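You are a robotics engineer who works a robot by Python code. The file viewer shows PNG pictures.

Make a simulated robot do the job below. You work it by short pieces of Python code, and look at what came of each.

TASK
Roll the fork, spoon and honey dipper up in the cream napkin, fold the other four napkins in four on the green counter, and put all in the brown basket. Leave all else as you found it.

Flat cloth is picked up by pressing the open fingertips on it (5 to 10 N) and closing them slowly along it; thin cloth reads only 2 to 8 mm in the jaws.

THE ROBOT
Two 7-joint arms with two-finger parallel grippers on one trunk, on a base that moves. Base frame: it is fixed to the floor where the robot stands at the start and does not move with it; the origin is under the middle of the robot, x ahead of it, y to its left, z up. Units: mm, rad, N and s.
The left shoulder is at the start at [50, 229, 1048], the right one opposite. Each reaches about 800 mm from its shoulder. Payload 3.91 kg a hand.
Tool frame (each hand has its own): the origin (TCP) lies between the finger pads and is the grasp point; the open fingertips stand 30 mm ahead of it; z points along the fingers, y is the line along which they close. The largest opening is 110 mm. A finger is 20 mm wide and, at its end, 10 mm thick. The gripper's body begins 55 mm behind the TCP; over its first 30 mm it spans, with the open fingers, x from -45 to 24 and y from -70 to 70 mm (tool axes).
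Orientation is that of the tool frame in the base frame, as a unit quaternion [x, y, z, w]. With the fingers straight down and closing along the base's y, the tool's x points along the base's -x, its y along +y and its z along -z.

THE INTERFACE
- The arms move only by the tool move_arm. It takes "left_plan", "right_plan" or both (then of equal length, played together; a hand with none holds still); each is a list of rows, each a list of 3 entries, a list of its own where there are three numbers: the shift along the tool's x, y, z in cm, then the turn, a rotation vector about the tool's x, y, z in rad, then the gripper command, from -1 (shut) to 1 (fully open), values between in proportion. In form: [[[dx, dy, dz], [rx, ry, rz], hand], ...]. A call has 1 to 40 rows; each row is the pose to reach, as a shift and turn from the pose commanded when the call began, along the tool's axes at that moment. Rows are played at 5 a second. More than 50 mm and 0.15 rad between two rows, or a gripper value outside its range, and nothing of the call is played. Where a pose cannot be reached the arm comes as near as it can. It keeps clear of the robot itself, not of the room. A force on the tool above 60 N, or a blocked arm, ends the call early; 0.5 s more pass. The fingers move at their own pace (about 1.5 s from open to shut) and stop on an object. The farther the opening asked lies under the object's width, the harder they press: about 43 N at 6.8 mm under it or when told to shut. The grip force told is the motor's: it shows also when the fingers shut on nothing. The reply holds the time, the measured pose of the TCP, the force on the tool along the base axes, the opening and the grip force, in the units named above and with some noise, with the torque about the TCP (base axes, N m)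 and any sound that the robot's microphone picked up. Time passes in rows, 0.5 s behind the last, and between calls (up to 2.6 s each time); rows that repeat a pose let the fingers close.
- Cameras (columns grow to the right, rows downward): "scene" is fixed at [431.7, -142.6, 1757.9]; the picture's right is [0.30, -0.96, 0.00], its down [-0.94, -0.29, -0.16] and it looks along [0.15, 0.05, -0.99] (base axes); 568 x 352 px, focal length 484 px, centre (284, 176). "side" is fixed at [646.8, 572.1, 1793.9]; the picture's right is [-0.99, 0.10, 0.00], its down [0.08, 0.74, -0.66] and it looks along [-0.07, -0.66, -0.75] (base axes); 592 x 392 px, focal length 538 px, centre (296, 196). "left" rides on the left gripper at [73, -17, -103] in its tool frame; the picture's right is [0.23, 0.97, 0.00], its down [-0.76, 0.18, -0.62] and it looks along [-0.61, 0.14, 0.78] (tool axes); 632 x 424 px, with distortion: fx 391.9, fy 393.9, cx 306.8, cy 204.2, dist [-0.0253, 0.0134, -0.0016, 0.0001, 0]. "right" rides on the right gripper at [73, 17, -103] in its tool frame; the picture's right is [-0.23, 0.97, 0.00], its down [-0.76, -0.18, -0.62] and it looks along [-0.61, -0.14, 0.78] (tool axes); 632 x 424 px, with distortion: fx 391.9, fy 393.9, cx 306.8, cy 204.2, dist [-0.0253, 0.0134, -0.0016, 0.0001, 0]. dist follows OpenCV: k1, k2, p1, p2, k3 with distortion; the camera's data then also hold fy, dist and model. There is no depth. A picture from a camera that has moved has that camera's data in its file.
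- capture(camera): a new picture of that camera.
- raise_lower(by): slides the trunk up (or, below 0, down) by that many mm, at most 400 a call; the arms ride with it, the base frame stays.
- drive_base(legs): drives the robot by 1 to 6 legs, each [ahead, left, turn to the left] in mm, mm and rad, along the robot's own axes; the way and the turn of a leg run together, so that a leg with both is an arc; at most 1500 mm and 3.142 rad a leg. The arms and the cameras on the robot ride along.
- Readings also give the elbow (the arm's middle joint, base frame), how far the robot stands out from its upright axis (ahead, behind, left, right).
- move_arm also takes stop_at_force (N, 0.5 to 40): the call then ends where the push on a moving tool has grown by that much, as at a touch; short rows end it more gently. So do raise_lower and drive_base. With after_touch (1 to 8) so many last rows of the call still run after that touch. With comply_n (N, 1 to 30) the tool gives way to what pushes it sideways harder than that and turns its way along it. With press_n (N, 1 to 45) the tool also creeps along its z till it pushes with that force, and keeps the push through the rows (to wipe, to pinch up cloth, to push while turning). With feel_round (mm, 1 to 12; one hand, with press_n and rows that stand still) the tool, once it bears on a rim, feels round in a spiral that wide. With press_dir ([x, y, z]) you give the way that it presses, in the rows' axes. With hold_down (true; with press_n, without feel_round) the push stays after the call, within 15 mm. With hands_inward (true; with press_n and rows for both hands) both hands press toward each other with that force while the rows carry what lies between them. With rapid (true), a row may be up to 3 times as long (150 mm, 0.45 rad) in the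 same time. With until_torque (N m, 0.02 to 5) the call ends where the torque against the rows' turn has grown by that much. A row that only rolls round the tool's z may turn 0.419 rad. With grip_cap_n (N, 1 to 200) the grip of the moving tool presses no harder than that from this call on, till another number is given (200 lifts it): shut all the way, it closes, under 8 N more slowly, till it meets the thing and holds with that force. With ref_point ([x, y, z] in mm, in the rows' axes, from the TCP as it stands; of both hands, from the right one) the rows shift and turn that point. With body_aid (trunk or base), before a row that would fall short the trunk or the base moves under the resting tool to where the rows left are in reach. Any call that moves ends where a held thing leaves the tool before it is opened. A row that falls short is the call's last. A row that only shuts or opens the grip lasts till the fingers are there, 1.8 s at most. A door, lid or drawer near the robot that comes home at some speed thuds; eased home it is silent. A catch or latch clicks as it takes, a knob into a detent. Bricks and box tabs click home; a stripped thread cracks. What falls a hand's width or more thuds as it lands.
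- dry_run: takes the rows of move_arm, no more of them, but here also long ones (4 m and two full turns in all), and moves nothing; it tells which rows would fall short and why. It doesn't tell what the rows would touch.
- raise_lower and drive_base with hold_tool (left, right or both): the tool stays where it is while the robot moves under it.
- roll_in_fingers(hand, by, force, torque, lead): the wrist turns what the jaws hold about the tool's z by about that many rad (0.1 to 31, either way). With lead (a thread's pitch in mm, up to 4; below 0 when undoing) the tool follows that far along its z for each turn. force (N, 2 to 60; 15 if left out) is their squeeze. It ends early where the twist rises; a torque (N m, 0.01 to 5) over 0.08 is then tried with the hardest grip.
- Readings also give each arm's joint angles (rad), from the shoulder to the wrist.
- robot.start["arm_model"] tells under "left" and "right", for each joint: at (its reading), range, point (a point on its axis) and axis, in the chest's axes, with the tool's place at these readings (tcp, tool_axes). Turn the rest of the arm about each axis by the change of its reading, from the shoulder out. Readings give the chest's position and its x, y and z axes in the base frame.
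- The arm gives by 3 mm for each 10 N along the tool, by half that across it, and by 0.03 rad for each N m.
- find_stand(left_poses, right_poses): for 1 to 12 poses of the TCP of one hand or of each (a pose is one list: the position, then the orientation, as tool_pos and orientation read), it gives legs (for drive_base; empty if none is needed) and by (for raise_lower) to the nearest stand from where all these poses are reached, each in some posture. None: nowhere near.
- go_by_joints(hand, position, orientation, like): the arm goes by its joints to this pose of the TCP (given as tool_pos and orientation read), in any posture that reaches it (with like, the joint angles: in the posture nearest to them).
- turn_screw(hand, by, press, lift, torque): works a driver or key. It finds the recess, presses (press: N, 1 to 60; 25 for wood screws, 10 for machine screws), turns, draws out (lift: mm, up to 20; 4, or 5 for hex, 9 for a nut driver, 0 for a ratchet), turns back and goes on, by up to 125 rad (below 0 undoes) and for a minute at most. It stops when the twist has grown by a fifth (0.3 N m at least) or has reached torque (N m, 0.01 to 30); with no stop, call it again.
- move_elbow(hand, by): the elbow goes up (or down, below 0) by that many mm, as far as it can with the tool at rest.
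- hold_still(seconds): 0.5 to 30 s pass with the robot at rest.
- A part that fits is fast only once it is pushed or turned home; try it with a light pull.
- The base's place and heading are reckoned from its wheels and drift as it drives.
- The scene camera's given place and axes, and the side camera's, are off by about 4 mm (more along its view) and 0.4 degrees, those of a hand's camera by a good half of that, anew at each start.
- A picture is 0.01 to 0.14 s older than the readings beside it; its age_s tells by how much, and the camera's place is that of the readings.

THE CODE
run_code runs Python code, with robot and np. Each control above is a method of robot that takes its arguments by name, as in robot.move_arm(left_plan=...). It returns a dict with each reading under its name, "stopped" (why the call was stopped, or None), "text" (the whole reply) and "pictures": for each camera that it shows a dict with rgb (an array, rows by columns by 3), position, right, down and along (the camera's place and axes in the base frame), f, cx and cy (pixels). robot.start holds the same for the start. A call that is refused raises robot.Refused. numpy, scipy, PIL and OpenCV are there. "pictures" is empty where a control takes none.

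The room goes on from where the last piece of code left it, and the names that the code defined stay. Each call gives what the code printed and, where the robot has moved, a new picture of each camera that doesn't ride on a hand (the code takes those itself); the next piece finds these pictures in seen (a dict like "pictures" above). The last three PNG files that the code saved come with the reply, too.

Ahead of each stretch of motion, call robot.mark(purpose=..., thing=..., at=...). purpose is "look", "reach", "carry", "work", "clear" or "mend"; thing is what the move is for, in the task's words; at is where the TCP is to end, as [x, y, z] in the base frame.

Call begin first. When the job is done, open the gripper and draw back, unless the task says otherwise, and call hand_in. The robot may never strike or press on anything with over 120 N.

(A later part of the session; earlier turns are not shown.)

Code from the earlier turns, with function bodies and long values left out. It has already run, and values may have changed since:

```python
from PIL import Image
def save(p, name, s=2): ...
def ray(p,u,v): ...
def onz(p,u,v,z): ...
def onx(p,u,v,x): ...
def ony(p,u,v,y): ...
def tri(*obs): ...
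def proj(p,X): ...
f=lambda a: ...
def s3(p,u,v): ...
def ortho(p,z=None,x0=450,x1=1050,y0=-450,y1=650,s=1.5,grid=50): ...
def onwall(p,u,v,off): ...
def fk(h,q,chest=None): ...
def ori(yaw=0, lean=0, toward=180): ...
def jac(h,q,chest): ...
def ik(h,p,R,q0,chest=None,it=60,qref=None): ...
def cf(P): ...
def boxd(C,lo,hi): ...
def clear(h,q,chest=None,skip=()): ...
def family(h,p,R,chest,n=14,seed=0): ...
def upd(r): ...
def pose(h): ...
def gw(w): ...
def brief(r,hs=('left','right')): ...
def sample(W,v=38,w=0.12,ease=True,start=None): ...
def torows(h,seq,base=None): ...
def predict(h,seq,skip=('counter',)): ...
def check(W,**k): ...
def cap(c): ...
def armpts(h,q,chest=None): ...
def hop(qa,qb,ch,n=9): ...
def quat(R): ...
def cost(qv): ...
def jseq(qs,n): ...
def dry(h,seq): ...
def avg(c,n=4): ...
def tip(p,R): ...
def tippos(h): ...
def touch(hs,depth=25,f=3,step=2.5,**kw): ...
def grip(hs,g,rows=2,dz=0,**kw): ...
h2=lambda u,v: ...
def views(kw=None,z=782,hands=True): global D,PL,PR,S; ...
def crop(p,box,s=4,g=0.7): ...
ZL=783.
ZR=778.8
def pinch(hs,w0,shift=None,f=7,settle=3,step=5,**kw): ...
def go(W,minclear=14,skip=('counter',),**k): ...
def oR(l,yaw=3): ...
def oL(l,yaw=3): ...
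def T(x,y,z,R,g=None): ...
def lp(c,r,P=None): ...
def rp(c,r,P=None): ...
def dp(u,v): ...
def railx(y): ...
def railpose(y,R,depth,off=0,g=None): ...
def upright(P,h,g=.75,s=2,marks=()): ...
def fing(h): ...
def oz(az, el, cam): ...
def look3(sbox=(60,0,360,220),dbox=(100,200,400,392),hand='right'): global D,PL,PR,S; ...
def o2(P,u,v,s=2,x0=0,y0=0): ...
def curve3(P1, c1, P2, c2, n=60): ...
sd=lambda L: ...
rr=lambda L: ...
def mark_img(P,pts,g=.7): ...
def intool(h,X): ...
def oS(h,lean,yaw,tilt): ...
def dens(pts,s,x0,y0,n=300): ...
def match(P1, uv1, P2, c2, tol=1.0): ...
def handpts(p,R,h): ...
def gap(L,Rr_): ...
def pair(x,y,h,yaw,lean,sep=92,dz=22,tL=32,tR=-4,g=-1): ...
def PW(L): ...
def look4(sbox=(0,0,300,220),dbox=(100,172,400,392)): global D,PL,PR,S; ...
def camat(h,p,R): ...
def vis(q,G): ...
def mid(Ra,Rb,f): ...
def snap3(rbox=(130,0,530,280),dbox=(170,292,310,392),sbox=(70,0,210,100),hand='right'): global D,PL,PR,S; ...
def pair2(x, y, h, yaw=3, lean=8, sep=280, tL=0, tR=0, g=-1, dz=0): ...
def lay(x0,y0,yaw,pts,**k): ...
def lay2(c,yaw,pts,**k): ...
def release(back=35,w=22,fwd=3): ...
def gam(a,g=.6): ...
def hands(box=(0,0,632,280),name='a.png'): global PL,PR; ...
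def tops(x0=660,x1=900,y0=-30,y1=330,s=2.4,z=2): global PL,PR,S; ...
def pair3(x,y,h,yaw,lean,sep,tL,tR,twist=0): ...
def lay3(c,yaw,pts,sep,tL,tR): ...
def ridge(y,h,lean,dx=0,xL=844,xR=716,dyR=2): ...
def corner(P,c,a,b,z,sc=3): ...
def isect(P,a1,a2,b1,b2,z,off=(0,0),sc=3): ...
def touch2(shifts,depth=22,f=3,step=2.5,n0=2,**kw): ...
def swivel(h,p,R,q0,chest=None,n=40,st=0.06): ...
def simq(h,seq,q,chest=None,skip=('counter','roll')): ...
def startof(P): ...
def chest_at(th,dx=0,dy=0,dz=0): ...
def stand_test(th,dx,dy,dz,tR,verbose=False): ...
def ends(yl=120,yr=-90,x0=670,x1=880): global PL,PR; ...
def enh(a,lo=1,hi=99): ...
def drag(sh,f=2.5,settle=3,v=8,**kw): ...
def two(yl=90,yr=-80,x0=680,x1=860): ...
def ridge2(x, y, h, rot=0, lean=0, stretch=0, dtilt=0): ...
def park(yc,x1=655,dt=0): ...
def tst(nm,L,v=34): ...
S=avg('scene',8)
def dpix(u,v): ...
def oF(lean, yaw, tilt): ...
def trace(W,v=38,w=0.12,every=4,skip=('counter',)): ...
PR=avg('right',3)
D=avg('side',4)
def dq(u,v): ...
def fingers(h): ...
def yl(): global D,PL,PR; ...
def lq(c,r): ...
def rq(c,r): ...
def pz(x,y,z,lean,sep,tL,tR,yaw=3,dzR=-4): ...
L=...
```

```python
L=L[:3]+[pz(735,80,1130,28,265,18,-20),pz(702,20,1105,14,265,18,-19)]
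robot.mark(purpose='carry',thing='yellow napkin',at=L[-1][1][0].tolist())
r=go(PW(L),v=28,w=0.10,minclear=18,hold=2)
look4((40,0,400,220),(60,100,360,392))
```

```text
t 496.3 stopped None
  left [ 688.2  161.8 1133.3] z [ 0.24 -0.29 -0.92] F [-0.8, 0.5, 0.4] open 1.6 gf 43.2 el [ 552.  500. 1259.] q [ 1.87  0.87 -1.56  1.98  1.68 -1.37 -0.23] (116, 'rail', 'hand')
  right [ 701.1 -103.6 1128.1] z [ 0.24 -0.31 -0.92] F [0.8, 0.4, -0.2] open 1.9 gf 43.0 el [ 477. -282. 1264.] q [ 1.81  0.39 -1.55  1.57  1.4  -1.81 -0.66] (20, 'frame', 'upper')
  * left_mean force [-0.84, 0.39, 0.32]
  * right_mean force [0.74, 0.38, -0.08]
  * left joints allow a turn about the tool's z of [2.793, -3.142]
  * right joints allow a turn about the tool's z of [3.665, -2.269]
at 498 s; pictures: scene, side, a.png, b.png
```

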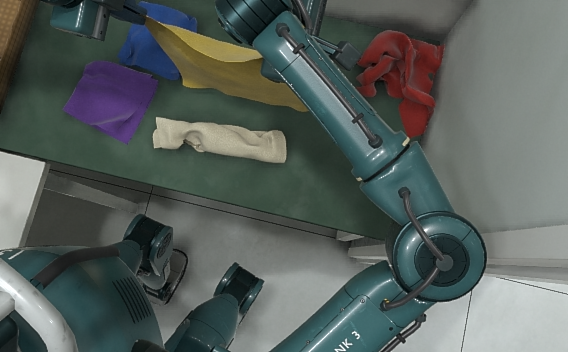

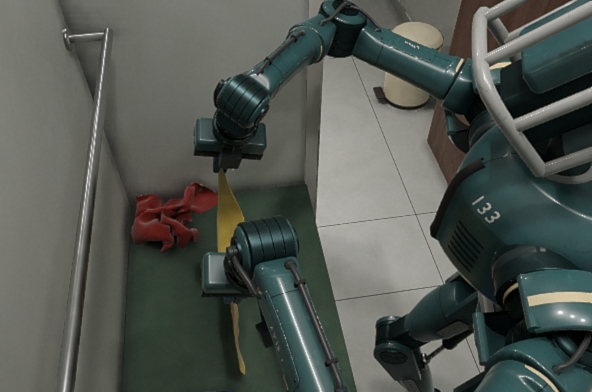

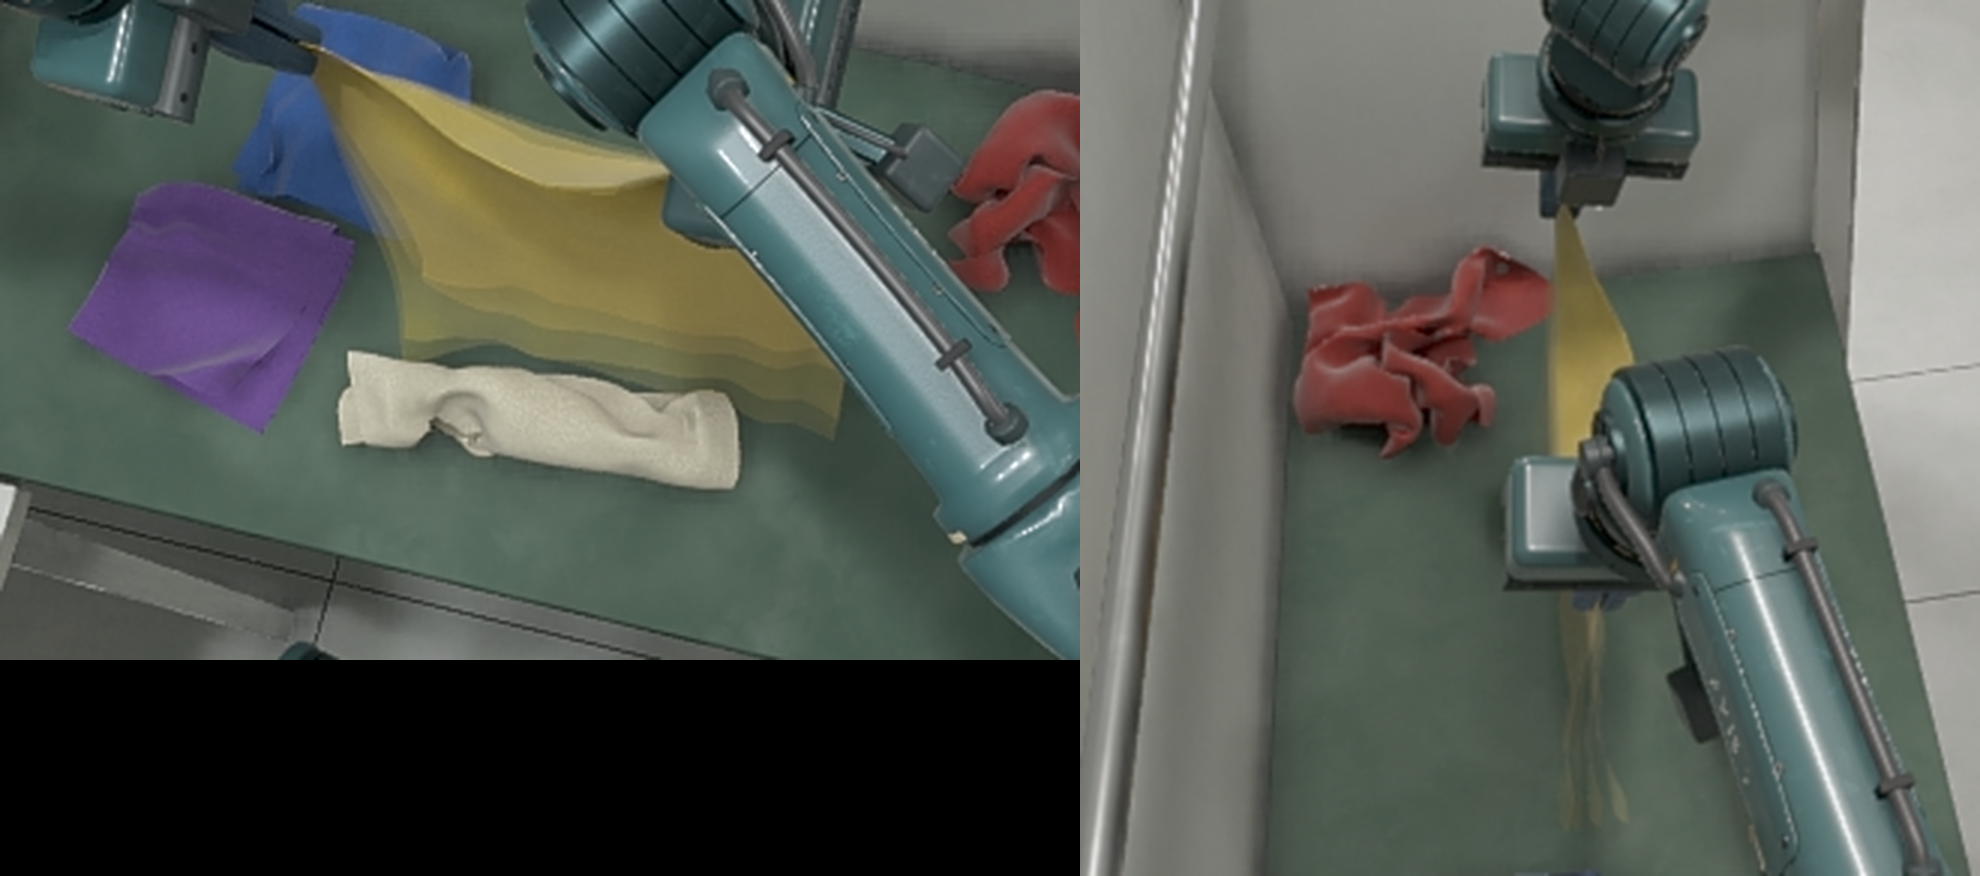

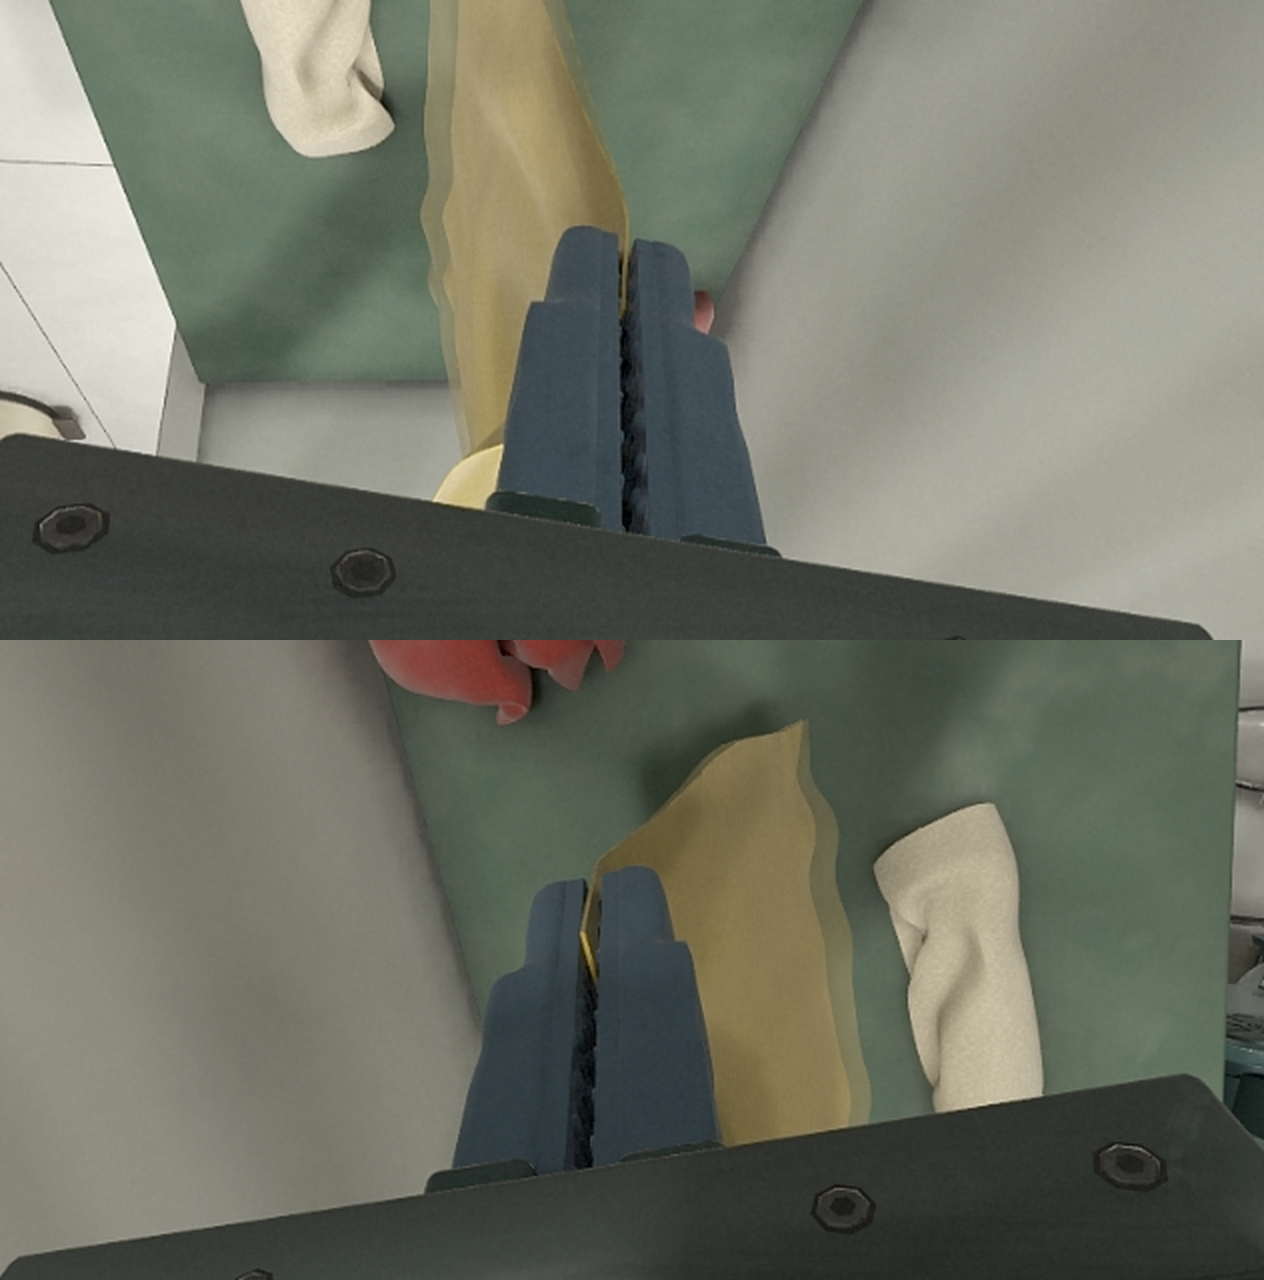

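```python
L=[pz(700,17,1100,10,275,18,-19)]
r=go(PW(L),v=4,minclear=16,hold=6)
look4((40,0,400,220),(60,100,360,392))
```

```text
t 502.5 stopped None
  left [ 687.8  163.6 1127.8] z [ 0.18 -0.3  -0.94] F [-0.8, 0.3, 0.4] open 1.6 gf 43.2 el [ 553.  499. 1255.] q [ 1.86  0.87 -1.55  1.94  1.73 -1.38 -0.25] (111, 'rail', 'hand')
  right [ 701.5 -110.6 1124. ] z [ 0.18 -0.32 -0.93] F [0.5, 0.4, -0.1] open 1.9 gf 42.7 el [ 475. -280. 1274.] q [ 1.85  0.38 -1.62  1.52  1.47 -1.79 -0.71] (23, 'frame', 'upper')
  * left_mean force [-0.79, 0.25, 0.4]
  * right_mean force [0.56, 0.36, -0.1]
  * left joints allow a turn about the tool's z of [2.618, -3.316]
  * right joints allow a turn about the tool's z of [3.665, -2.269]
at 503 s; pictures: scene, side, a.png, b.png
```

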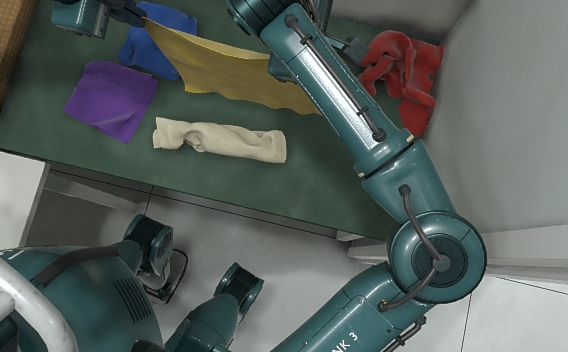

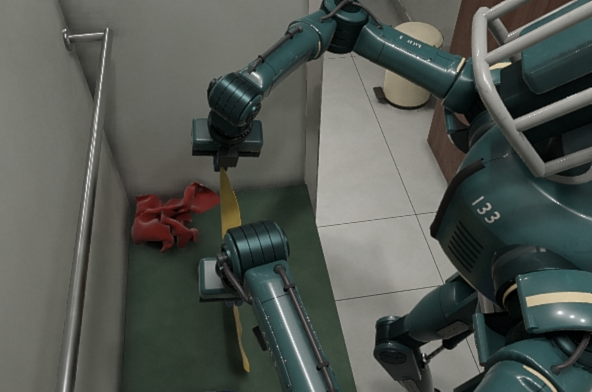

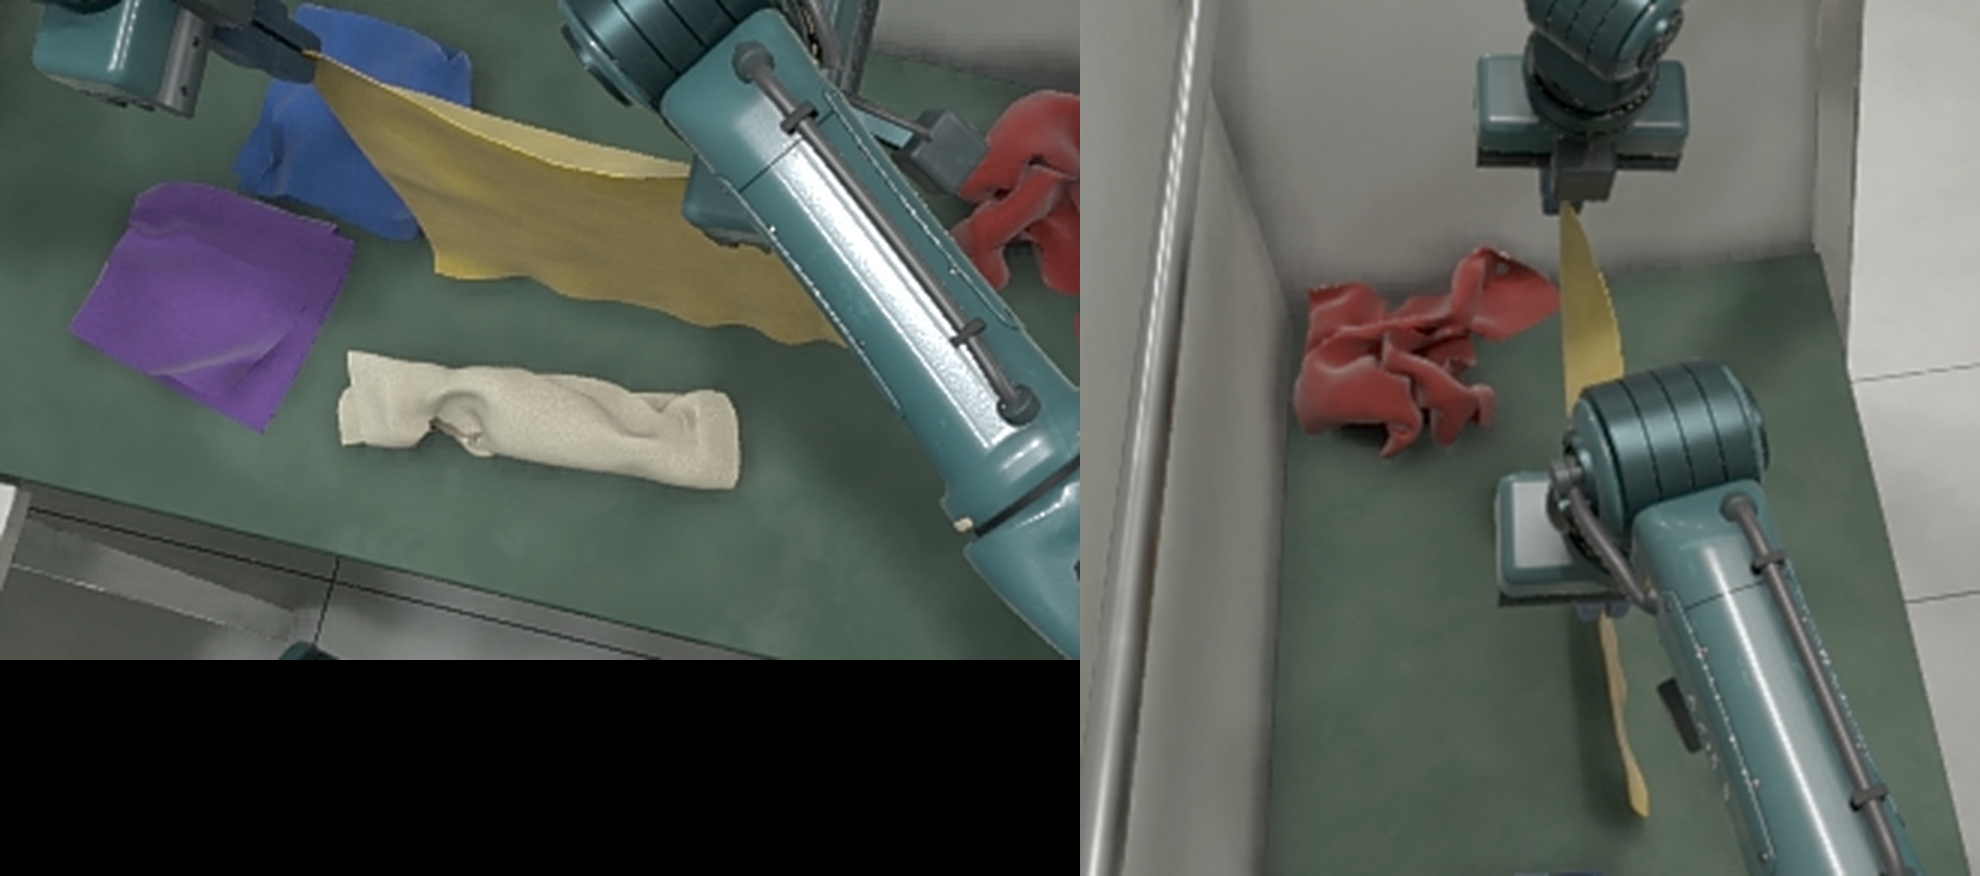

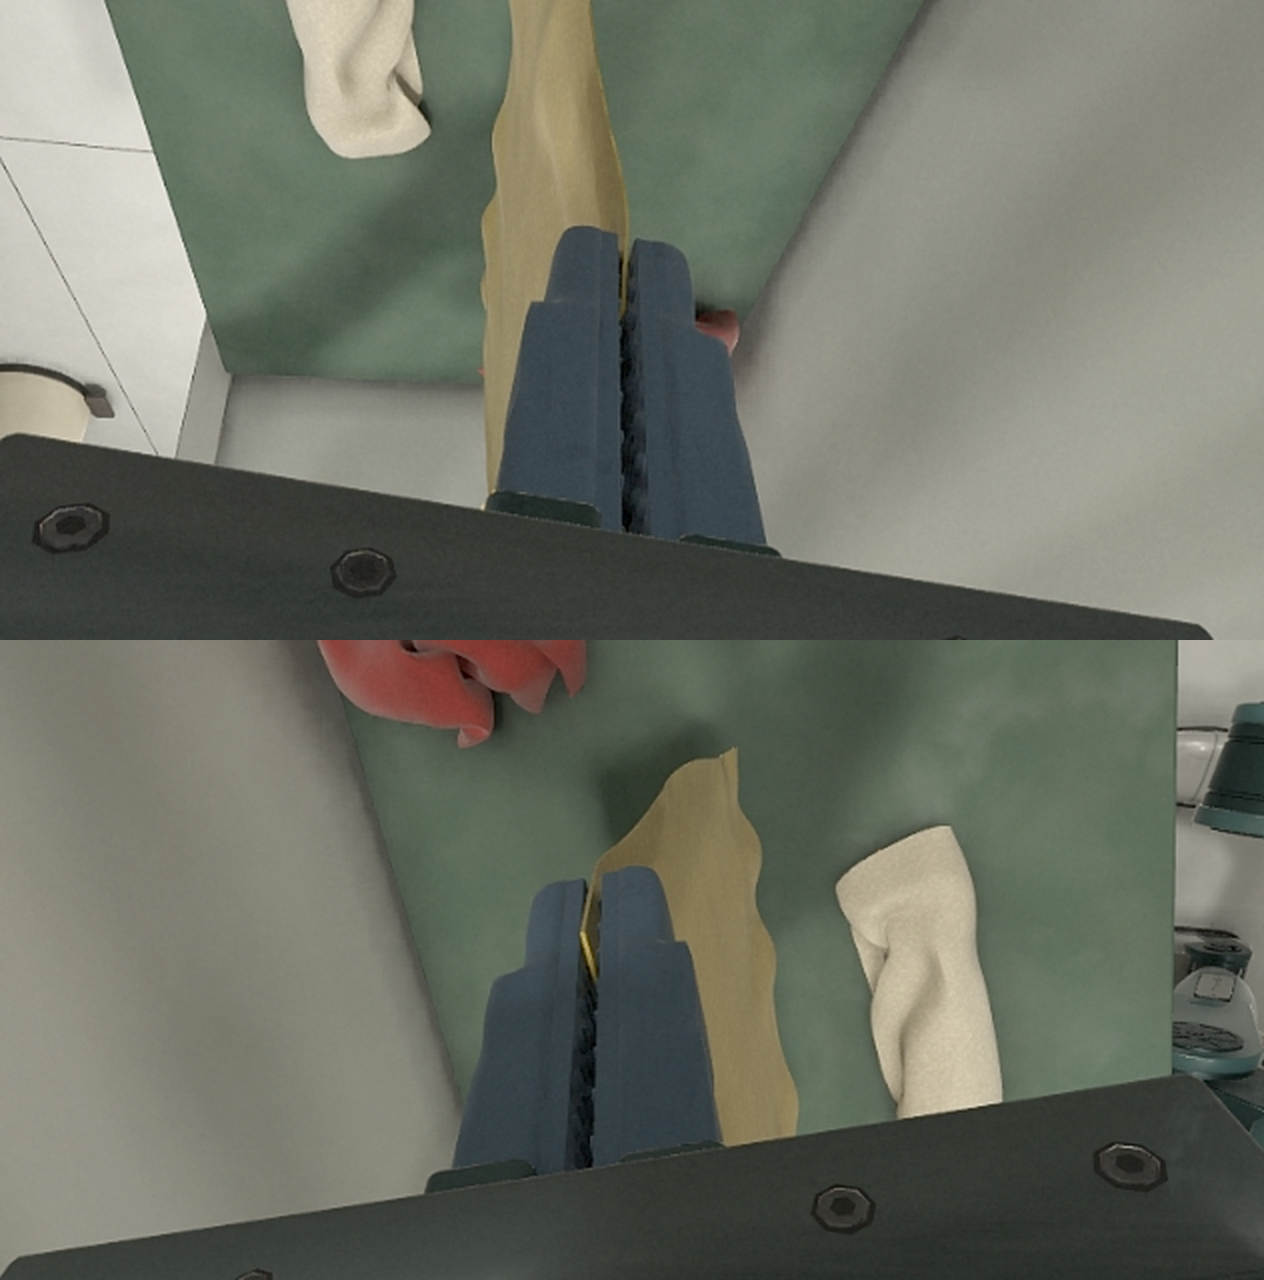

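```python
X,g=tri((S,40+436/3,273/3),(D,60+(1647-1080)/3,100+816/3));print(X,g)
print([onz(PR,737/2,(748-640)/2,z).round().tolist() for z in (815,825,835)])
print([onx(S,40+u/3,v/3,x).round().tolist() for u,v,x in [(436,273,683),(650,310,692),(835,345,697)]])
print(tippos('left'),tippos('right'))
```

```text
[686.8 143.7 817.5] [4.0, 4.0]
[[710.0, -147.0, 815.0], [709.0, -147.0, 825.0], [708.0, -147.0, 835.0]]
[[683.0, 145.0, 817.0], [692.0, -6.0, 849.0], [697.0, -128.0, 876.0]]
[ 693.34116222  154.65694404 1099.70520918] [ 706.9943059  -120.161835   1096.10046749]
at 503 s; pictures: none, as the robot has not moved
```

```python
def layz(c,yaw,pts,sep,tL,dzR=0):
    a=np.radians(yaw);u=np.array([np.cos(a),np.sin(a)]);e=np.array([-u[1],u[0]]);out=[]
    for s,t,h,l,tR in pts:
        A_,B_=pair3(*(np.array(c)+u*s+e*t),h,yaw,l,sep,tL,tR);out.append((A_,(B_[0]+[0,0,dzR],B_[1],B_[2])))
    return out
L1=layz((687,14),3,[(4,0,297,8,-19),(22,0,270,8,-19),(60,0,238,9,-17),(106,0,193,14,-14),(150,0,148,20,-10),(175,0,122,23,-8),(188,0,109,25,-8)],278,18,-9)
trace(PW(L1),v=20,w=0.06,every=5)
```

```text
left 4 0 [ 1.74  0.86 -1.62  1.88  1.66 -1.27 -0.32] [ 561.  495. 1230.] (115, 'rail', 'hand')
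    left 9 0 [ 1.61  0.79 -1.68  1.68  1.5  -1.1  -0.45] [ 574.  478. 1202.] (90, 'back', 'hand')
    left 14 0 [ 1.48  0.7  -1.73  1.46  1.33 -0.87 -0.53] [ 585.  454. 1168.] (38, 'back', 'hand')
    left 16 0 [ 1.45  0.68 -1.74  1.4   1.29 -0.82 -0.54] [ 588.  447. 1160.] (27, 'back', 'hand')
  worst (27, 'back', 'hand', 16)
    right 4 0 [ 1.73  0.35 -1.68  1.42  1.4  -1.67 -0.75] [ 488. -271. 1239.] (30, 'frame', 'upper')
    right 9 0 [ 1.59  0.25 -1.7   1.14  1.3  -1.42 -0.86] [ 504. -244. 1199.] (56, 'part', 'upper')
    right 14 0 [ 1.44  0.13 -1.69  0.81  1.23 -1.1  -1.  ] [ 512. -210. 1151.] (41, 'back', 'hand')
    right 16 0 [ 1.4   0.08 -1.69  0.71  1.22 -1.03 -1.03] [ 514. -194. 1140.] (30, 'back', 'hand')
  worst (16, 'frame', 'upper', 1)
every row is in reach
gap 164.0
at 503 s; pictures: scene, side
```

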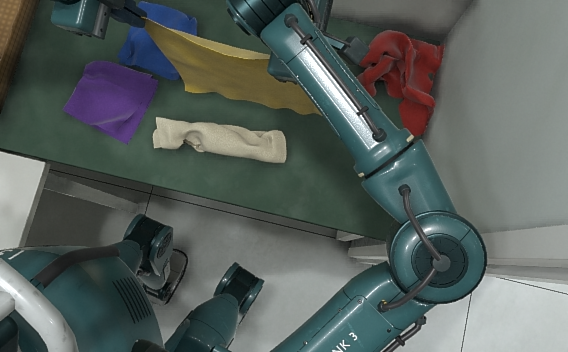

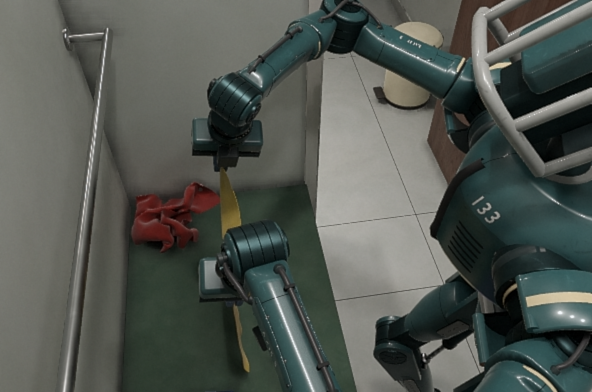

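```python
L1=layz((687,14),3,[(6,0,297,7,-22),(22,0,270,7,-21),(60,0,238,9,-17),(106,0,193,14,-14),(150,0,148,20,-10),(175,0,122,23,-8),(188,0,109,25,-8)],278,18,-9)
robot.mark(purpose='work',thing='yellow napkin',at=L1[-1][1][0].tolist())
r=go(PW(L1),v=20,w=0.06,minclear=18)
views(dict(x0=620,x1=940,y0=-200,y1=240,s=2,grid=25));hands()
```

```text
t 506.2 stopped None
  left [854.3 170.6 917.5] z [ 0.41 -0.29 -0.86] F [-1.3, 0.9, 0.6] open 1.6 gf 43.8 el [ 587.  448. 1158.] q [ 1.44  0.68 -1.73  1.4   1.29 -0.82 -0.54] (28, 'back', 'hand')
  right [ 870.1 -111.4  905.9] z [ 0.42 -0.12 -0.9 ] F [0.7, 1.2, 0.6] open 1.9 gf 42.4 el [ 514. -194. 1139.] q [ 1.4   0.08 -1.67  0.7   1.21 -1.03 -1.03] (29, 'back', 'hand')
  * left joints allow a turn about the tool's z of [2.443, -3.665]
  * right joints allow a turn about the tool's z of [4.189, -1.92]
at 506 s; pictures: scene, side, b.png, a.png
```

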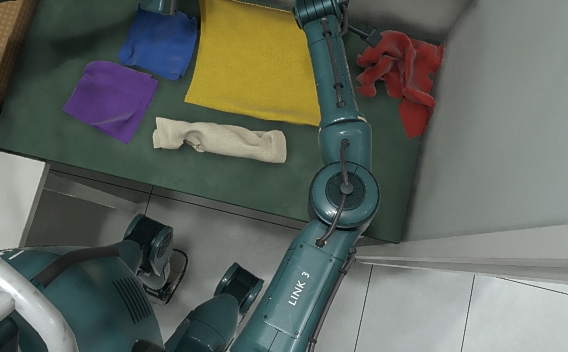

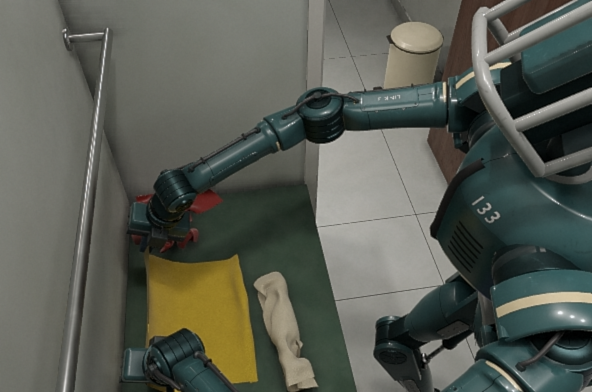

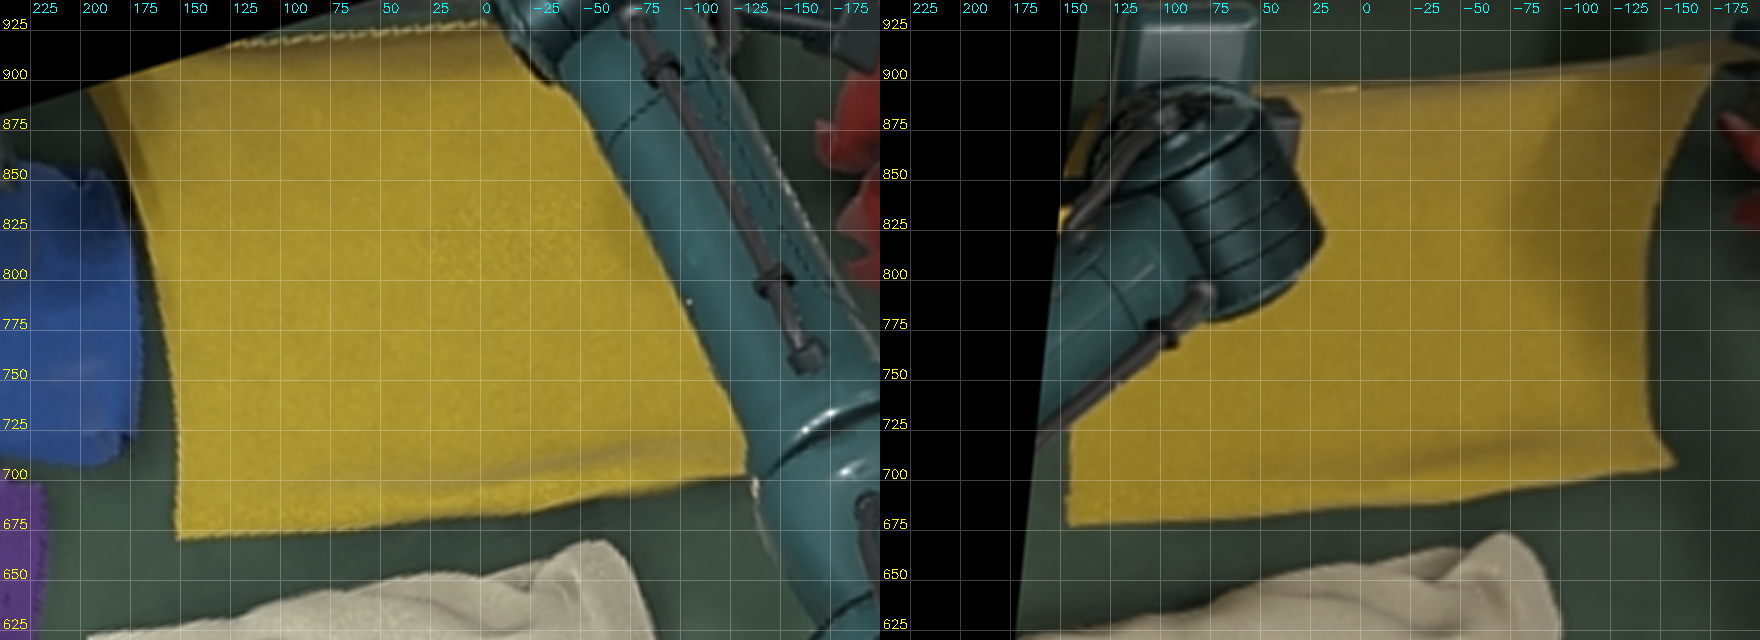

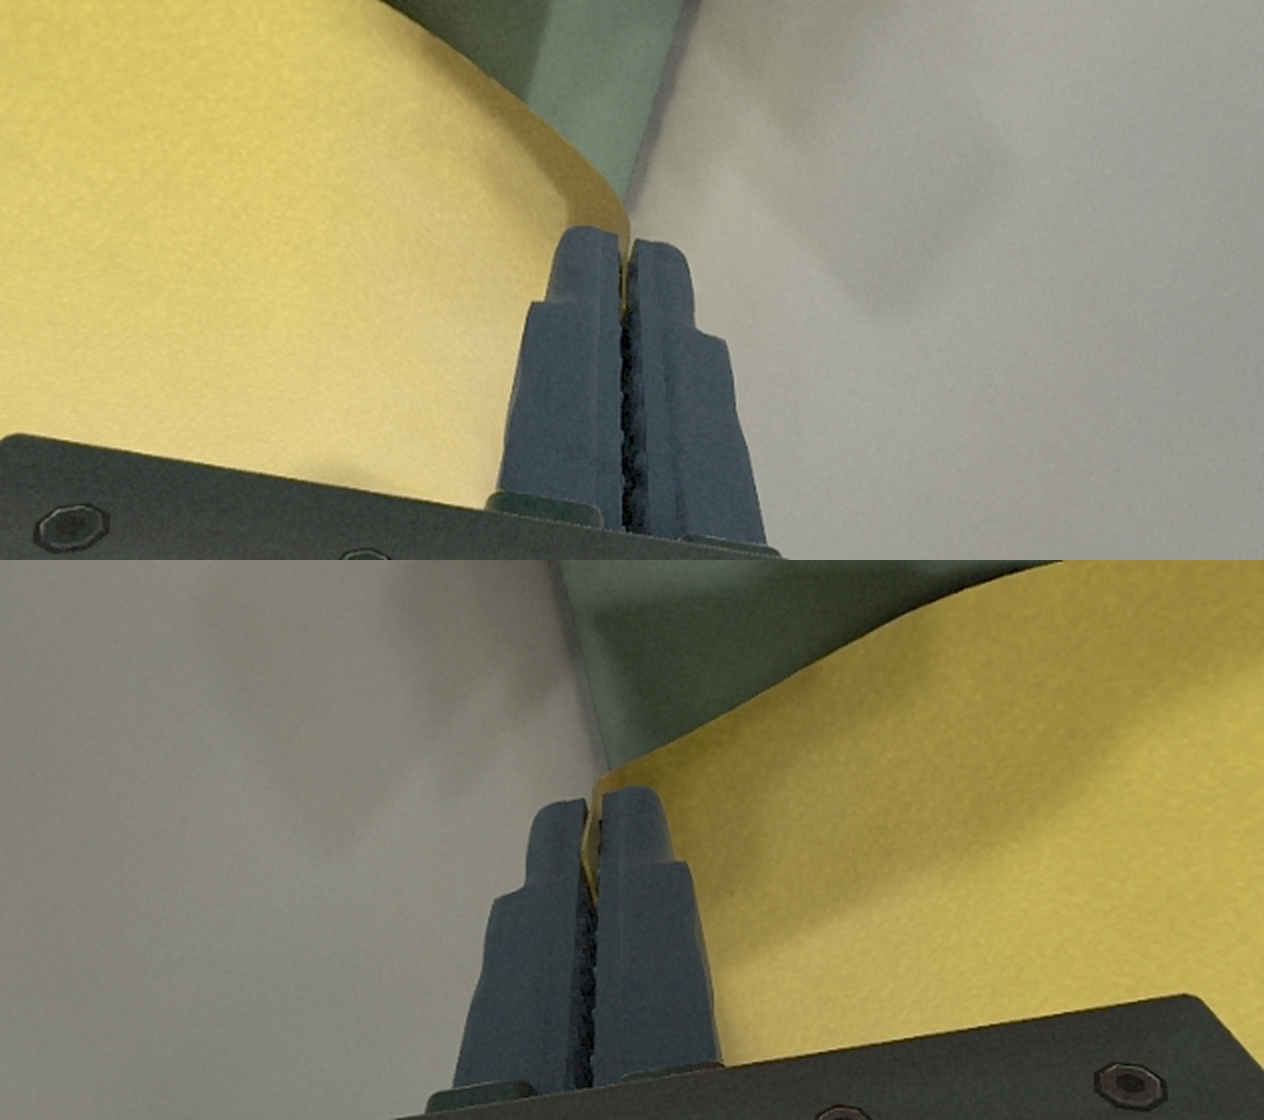

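```python
S=avg('scene',6);D=avg('side',6)
Image.fromarray(enh(crop(S,(170,60,340,140),8,.7))).save('a.png');Image.fromarray(enh(crop(D,(130,235,290,392),7,.7))).save('b.png')
print(onz(D,238.5,254.5,781),[onz(D,238.5,254.5,z).round() for z in (790,800)])
```

```text
[ 703.26729808 -155.44821826  781.        ] [array([ 703., -149.,  790.]), array([ 702., -142.,  800.])]
at 506 s; pictures: a.png, b.png
```

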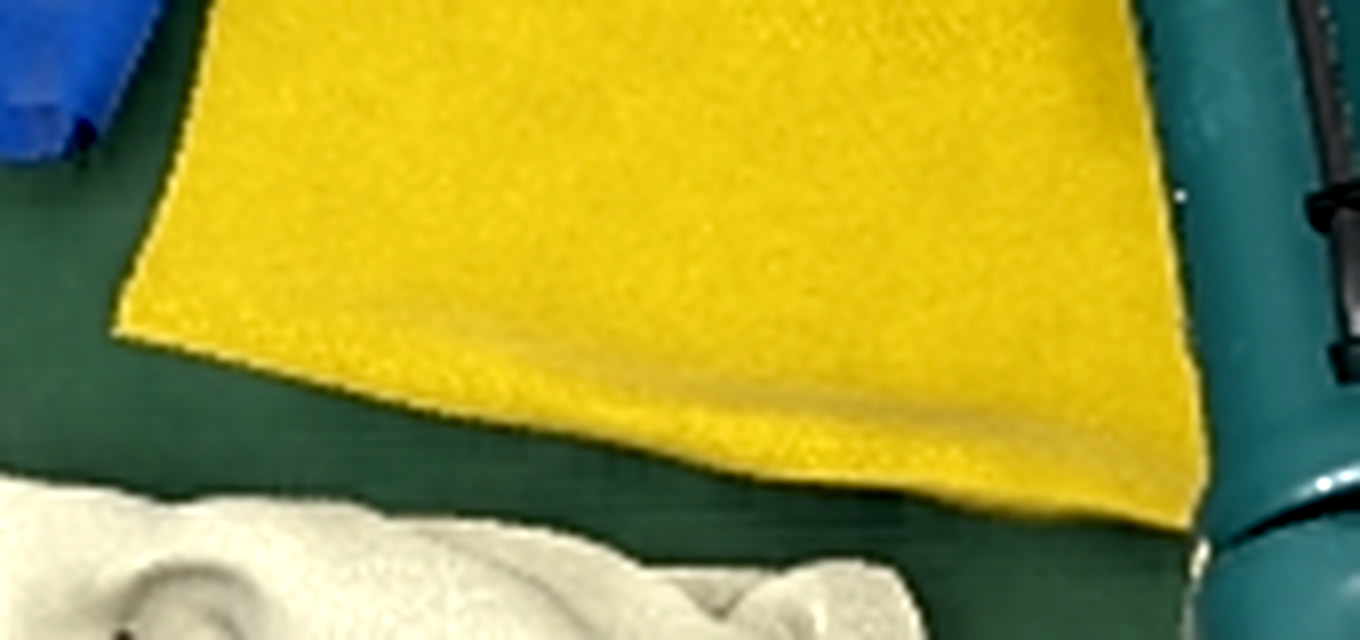

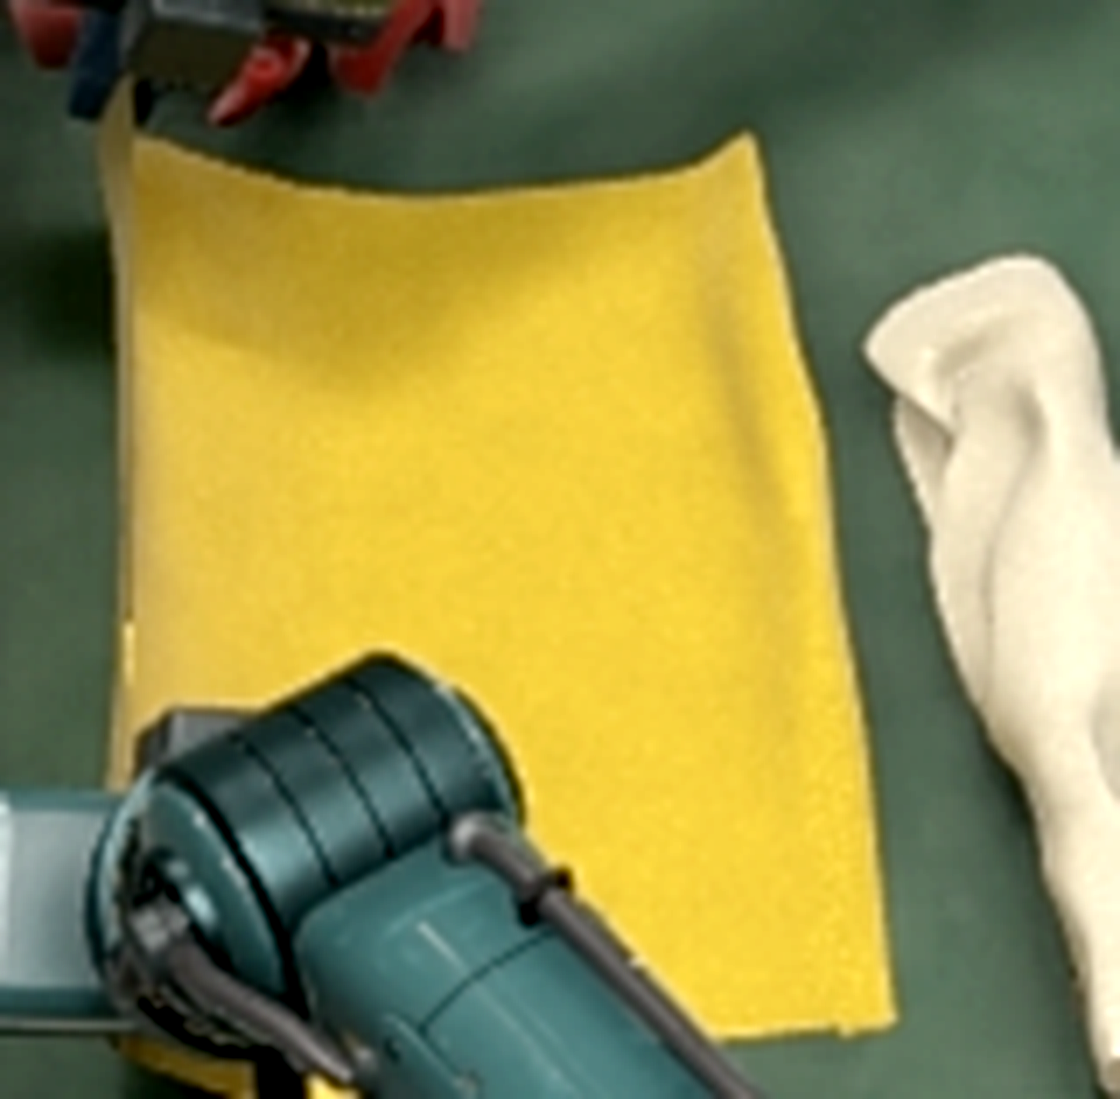

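```python
L1=layz((687,14),3,[(140,0,175,18,-11),(80,0,245,11,-16),(28,0,296,7,-21),(6,0,296,7,-22)],278,18,-4)
robot.mark(purpose='mend',thing='yellow napkin',at=L1[-1][1][0].tolist())
r=go(PW(L1),v=[26,26,22,10],w=0.06,minclear=18,hold=3)
S=avg('scene',4);D=avg('side',4);PR=avg('right',2)
Image.fromarray(enh(crop(S,(170,50,340,140),8,.7))).save('a.png');Image.fromarray(enh(crop(D,(180,235,290,392),7,.7))).save('b.png');Image.fromarray(crop(PR,(200,0,500,280),3,.6)).save('c.png')
```

```text
t 509.8 stopped None
  left [ 681.6  161.6 1107.2] z [ 0.14 -0.3  -0.94] F [-0.5, 0.0, 0.2] open 1.6 gf 42.8 el [ 555.  500. 1247.] q [ 1.82  0.87 -1.57  1.95  1.74 -1.35 -0.24] (120, 'rail', 'hand')
  right [ 695.4 -114.1 1098.1] z [ 0.13 -0.37 -0.92] F [0.5, 0.4, -0.2] open 1.9 gf 43.2 el [ 480. -277. 1262.] q [ 1.81  0.37 -1.65  1.53  1.45 -1.81 -0.7 ] (25, 'frame', 'upper')
  * left_mean force [-0.5, 0.04, 0.22]
  * right_mean force [0.55, 0.38, -0.19]
  * left joints allow a turn about the tool's z of [2.793, -3.316]
  * right joints allow a turn about the tool's z of [3.665, -2.269]
at 511 s; pictures: scene, side, a.png, b.png, c.png
```

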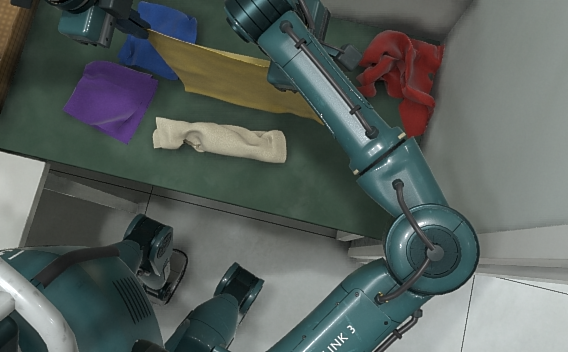

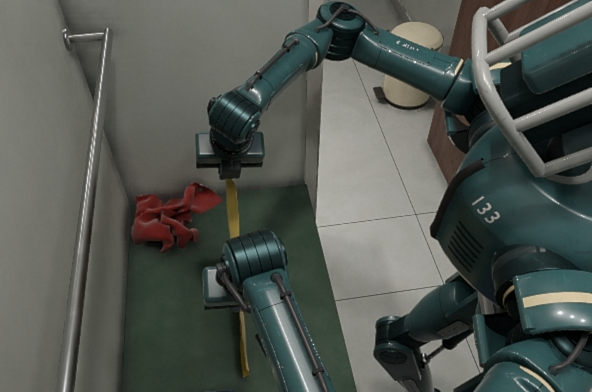

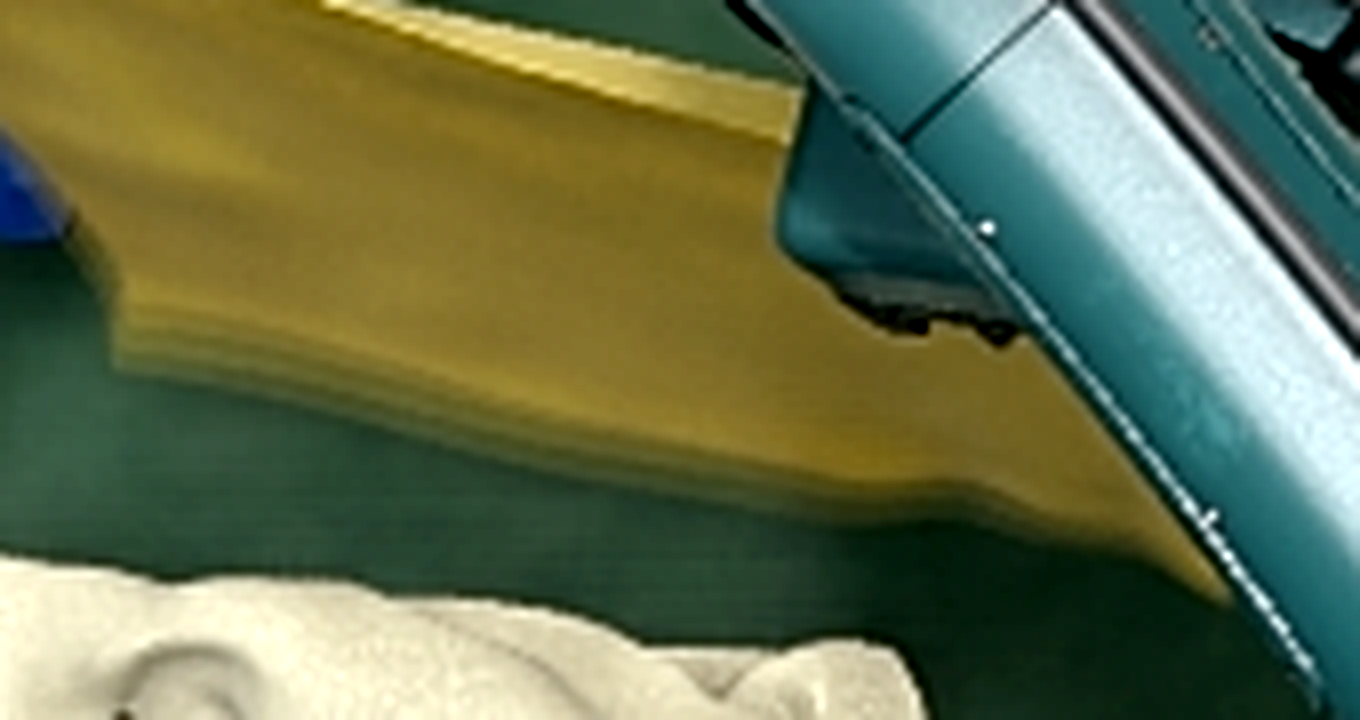

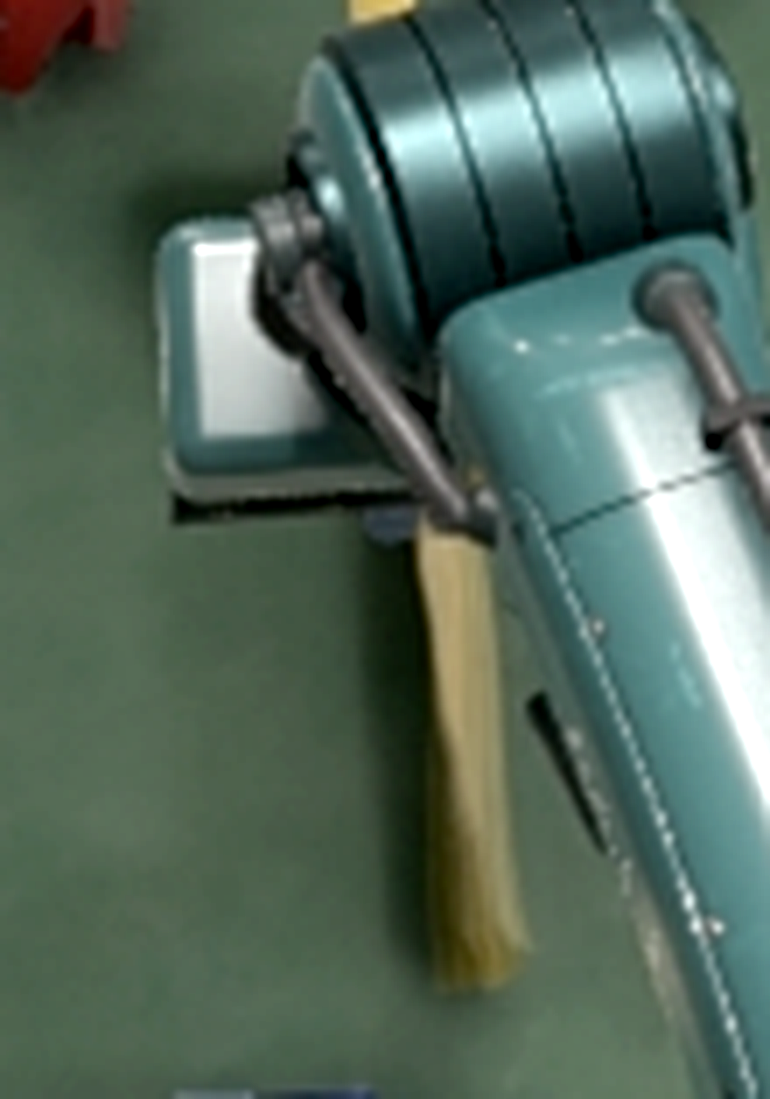

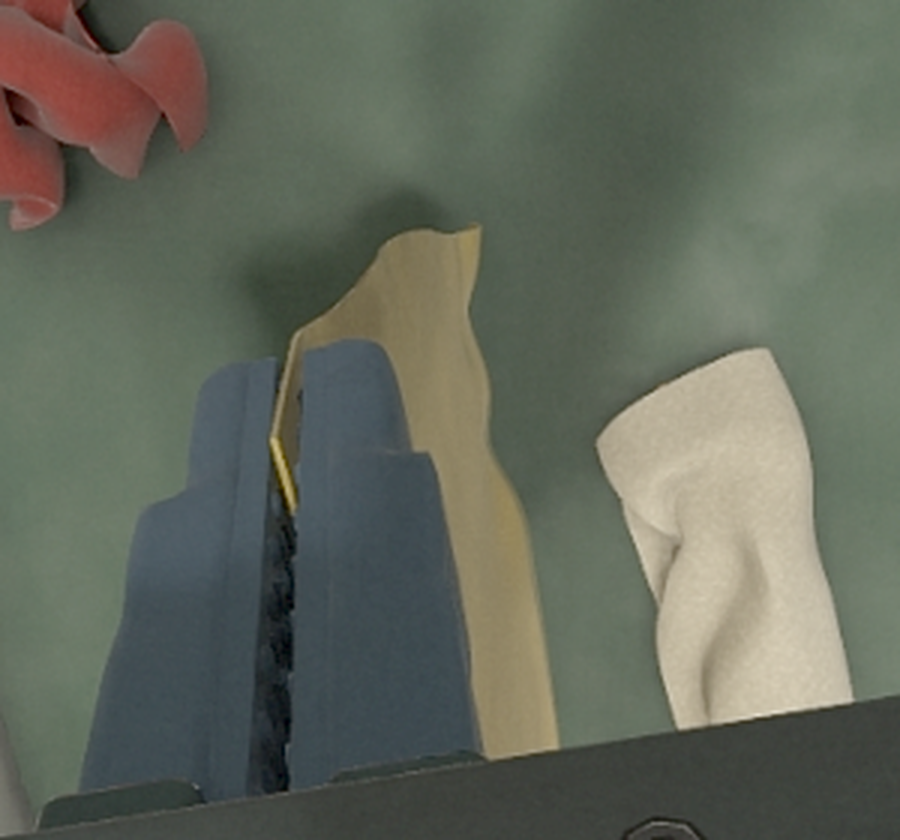

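```python
L1=layz((690,14),3,[(32,0,272,8,-20),(66,0,243,10,-17),(108,0,200,14,-14),(150,0,153,20,-10),(175,0,123,23,-8),(187,0,108,25,-8)],278,18,-4)
robot.mark(purpose='work',thing='yellow napkin',at=L1[-1][1][0].tolist())
r=go(PW(L1),v=24,w=0.06,minclear=18)
views(dict(x0=620,x1=940,y0=-200,y1=240,s=2,grid=25))
S=avg('scene',6);D=avg('side',6)
Image.fromarray(enh(crop(S,(170,60,340,140),8,.7))).save('a.png');Image.fromarray(enh(crop(D,(130,235,290,392),7,.7))).save('c.png')
```

```text
t 514.5 stopped None
  left [855.7 171.5 916.3] z [ 0.41 -0.28 -0.87] F [-1.2, 0.6, 0.4] open 1.6 gf 43.4 el [ 589.  445. 1162.] q [ 1.45  0.67 -1.76  1.39  1.31 -0.81 -0.55] (26, 'back', 'hand')
  right [ 871.4 -111.2  909.6] z [ 0.43 -0.12 -0.9 ] F [0.7, 1.7, 0.2] open 1.9 gf 42.9 el [ 515. -194. 1140.] q [ 1.4   0.08 -1.66  0.7   1.2  -1.03 -1.03] (29, 'back', 'hand')
  * left joints allow a turn about the tool's z of [2.443, -3.665]
  * right joints allow a turn about the tool's z of [4.189, -1.92]
at 515 s; pictures: scene, side, b.png, a.png, c.png
```

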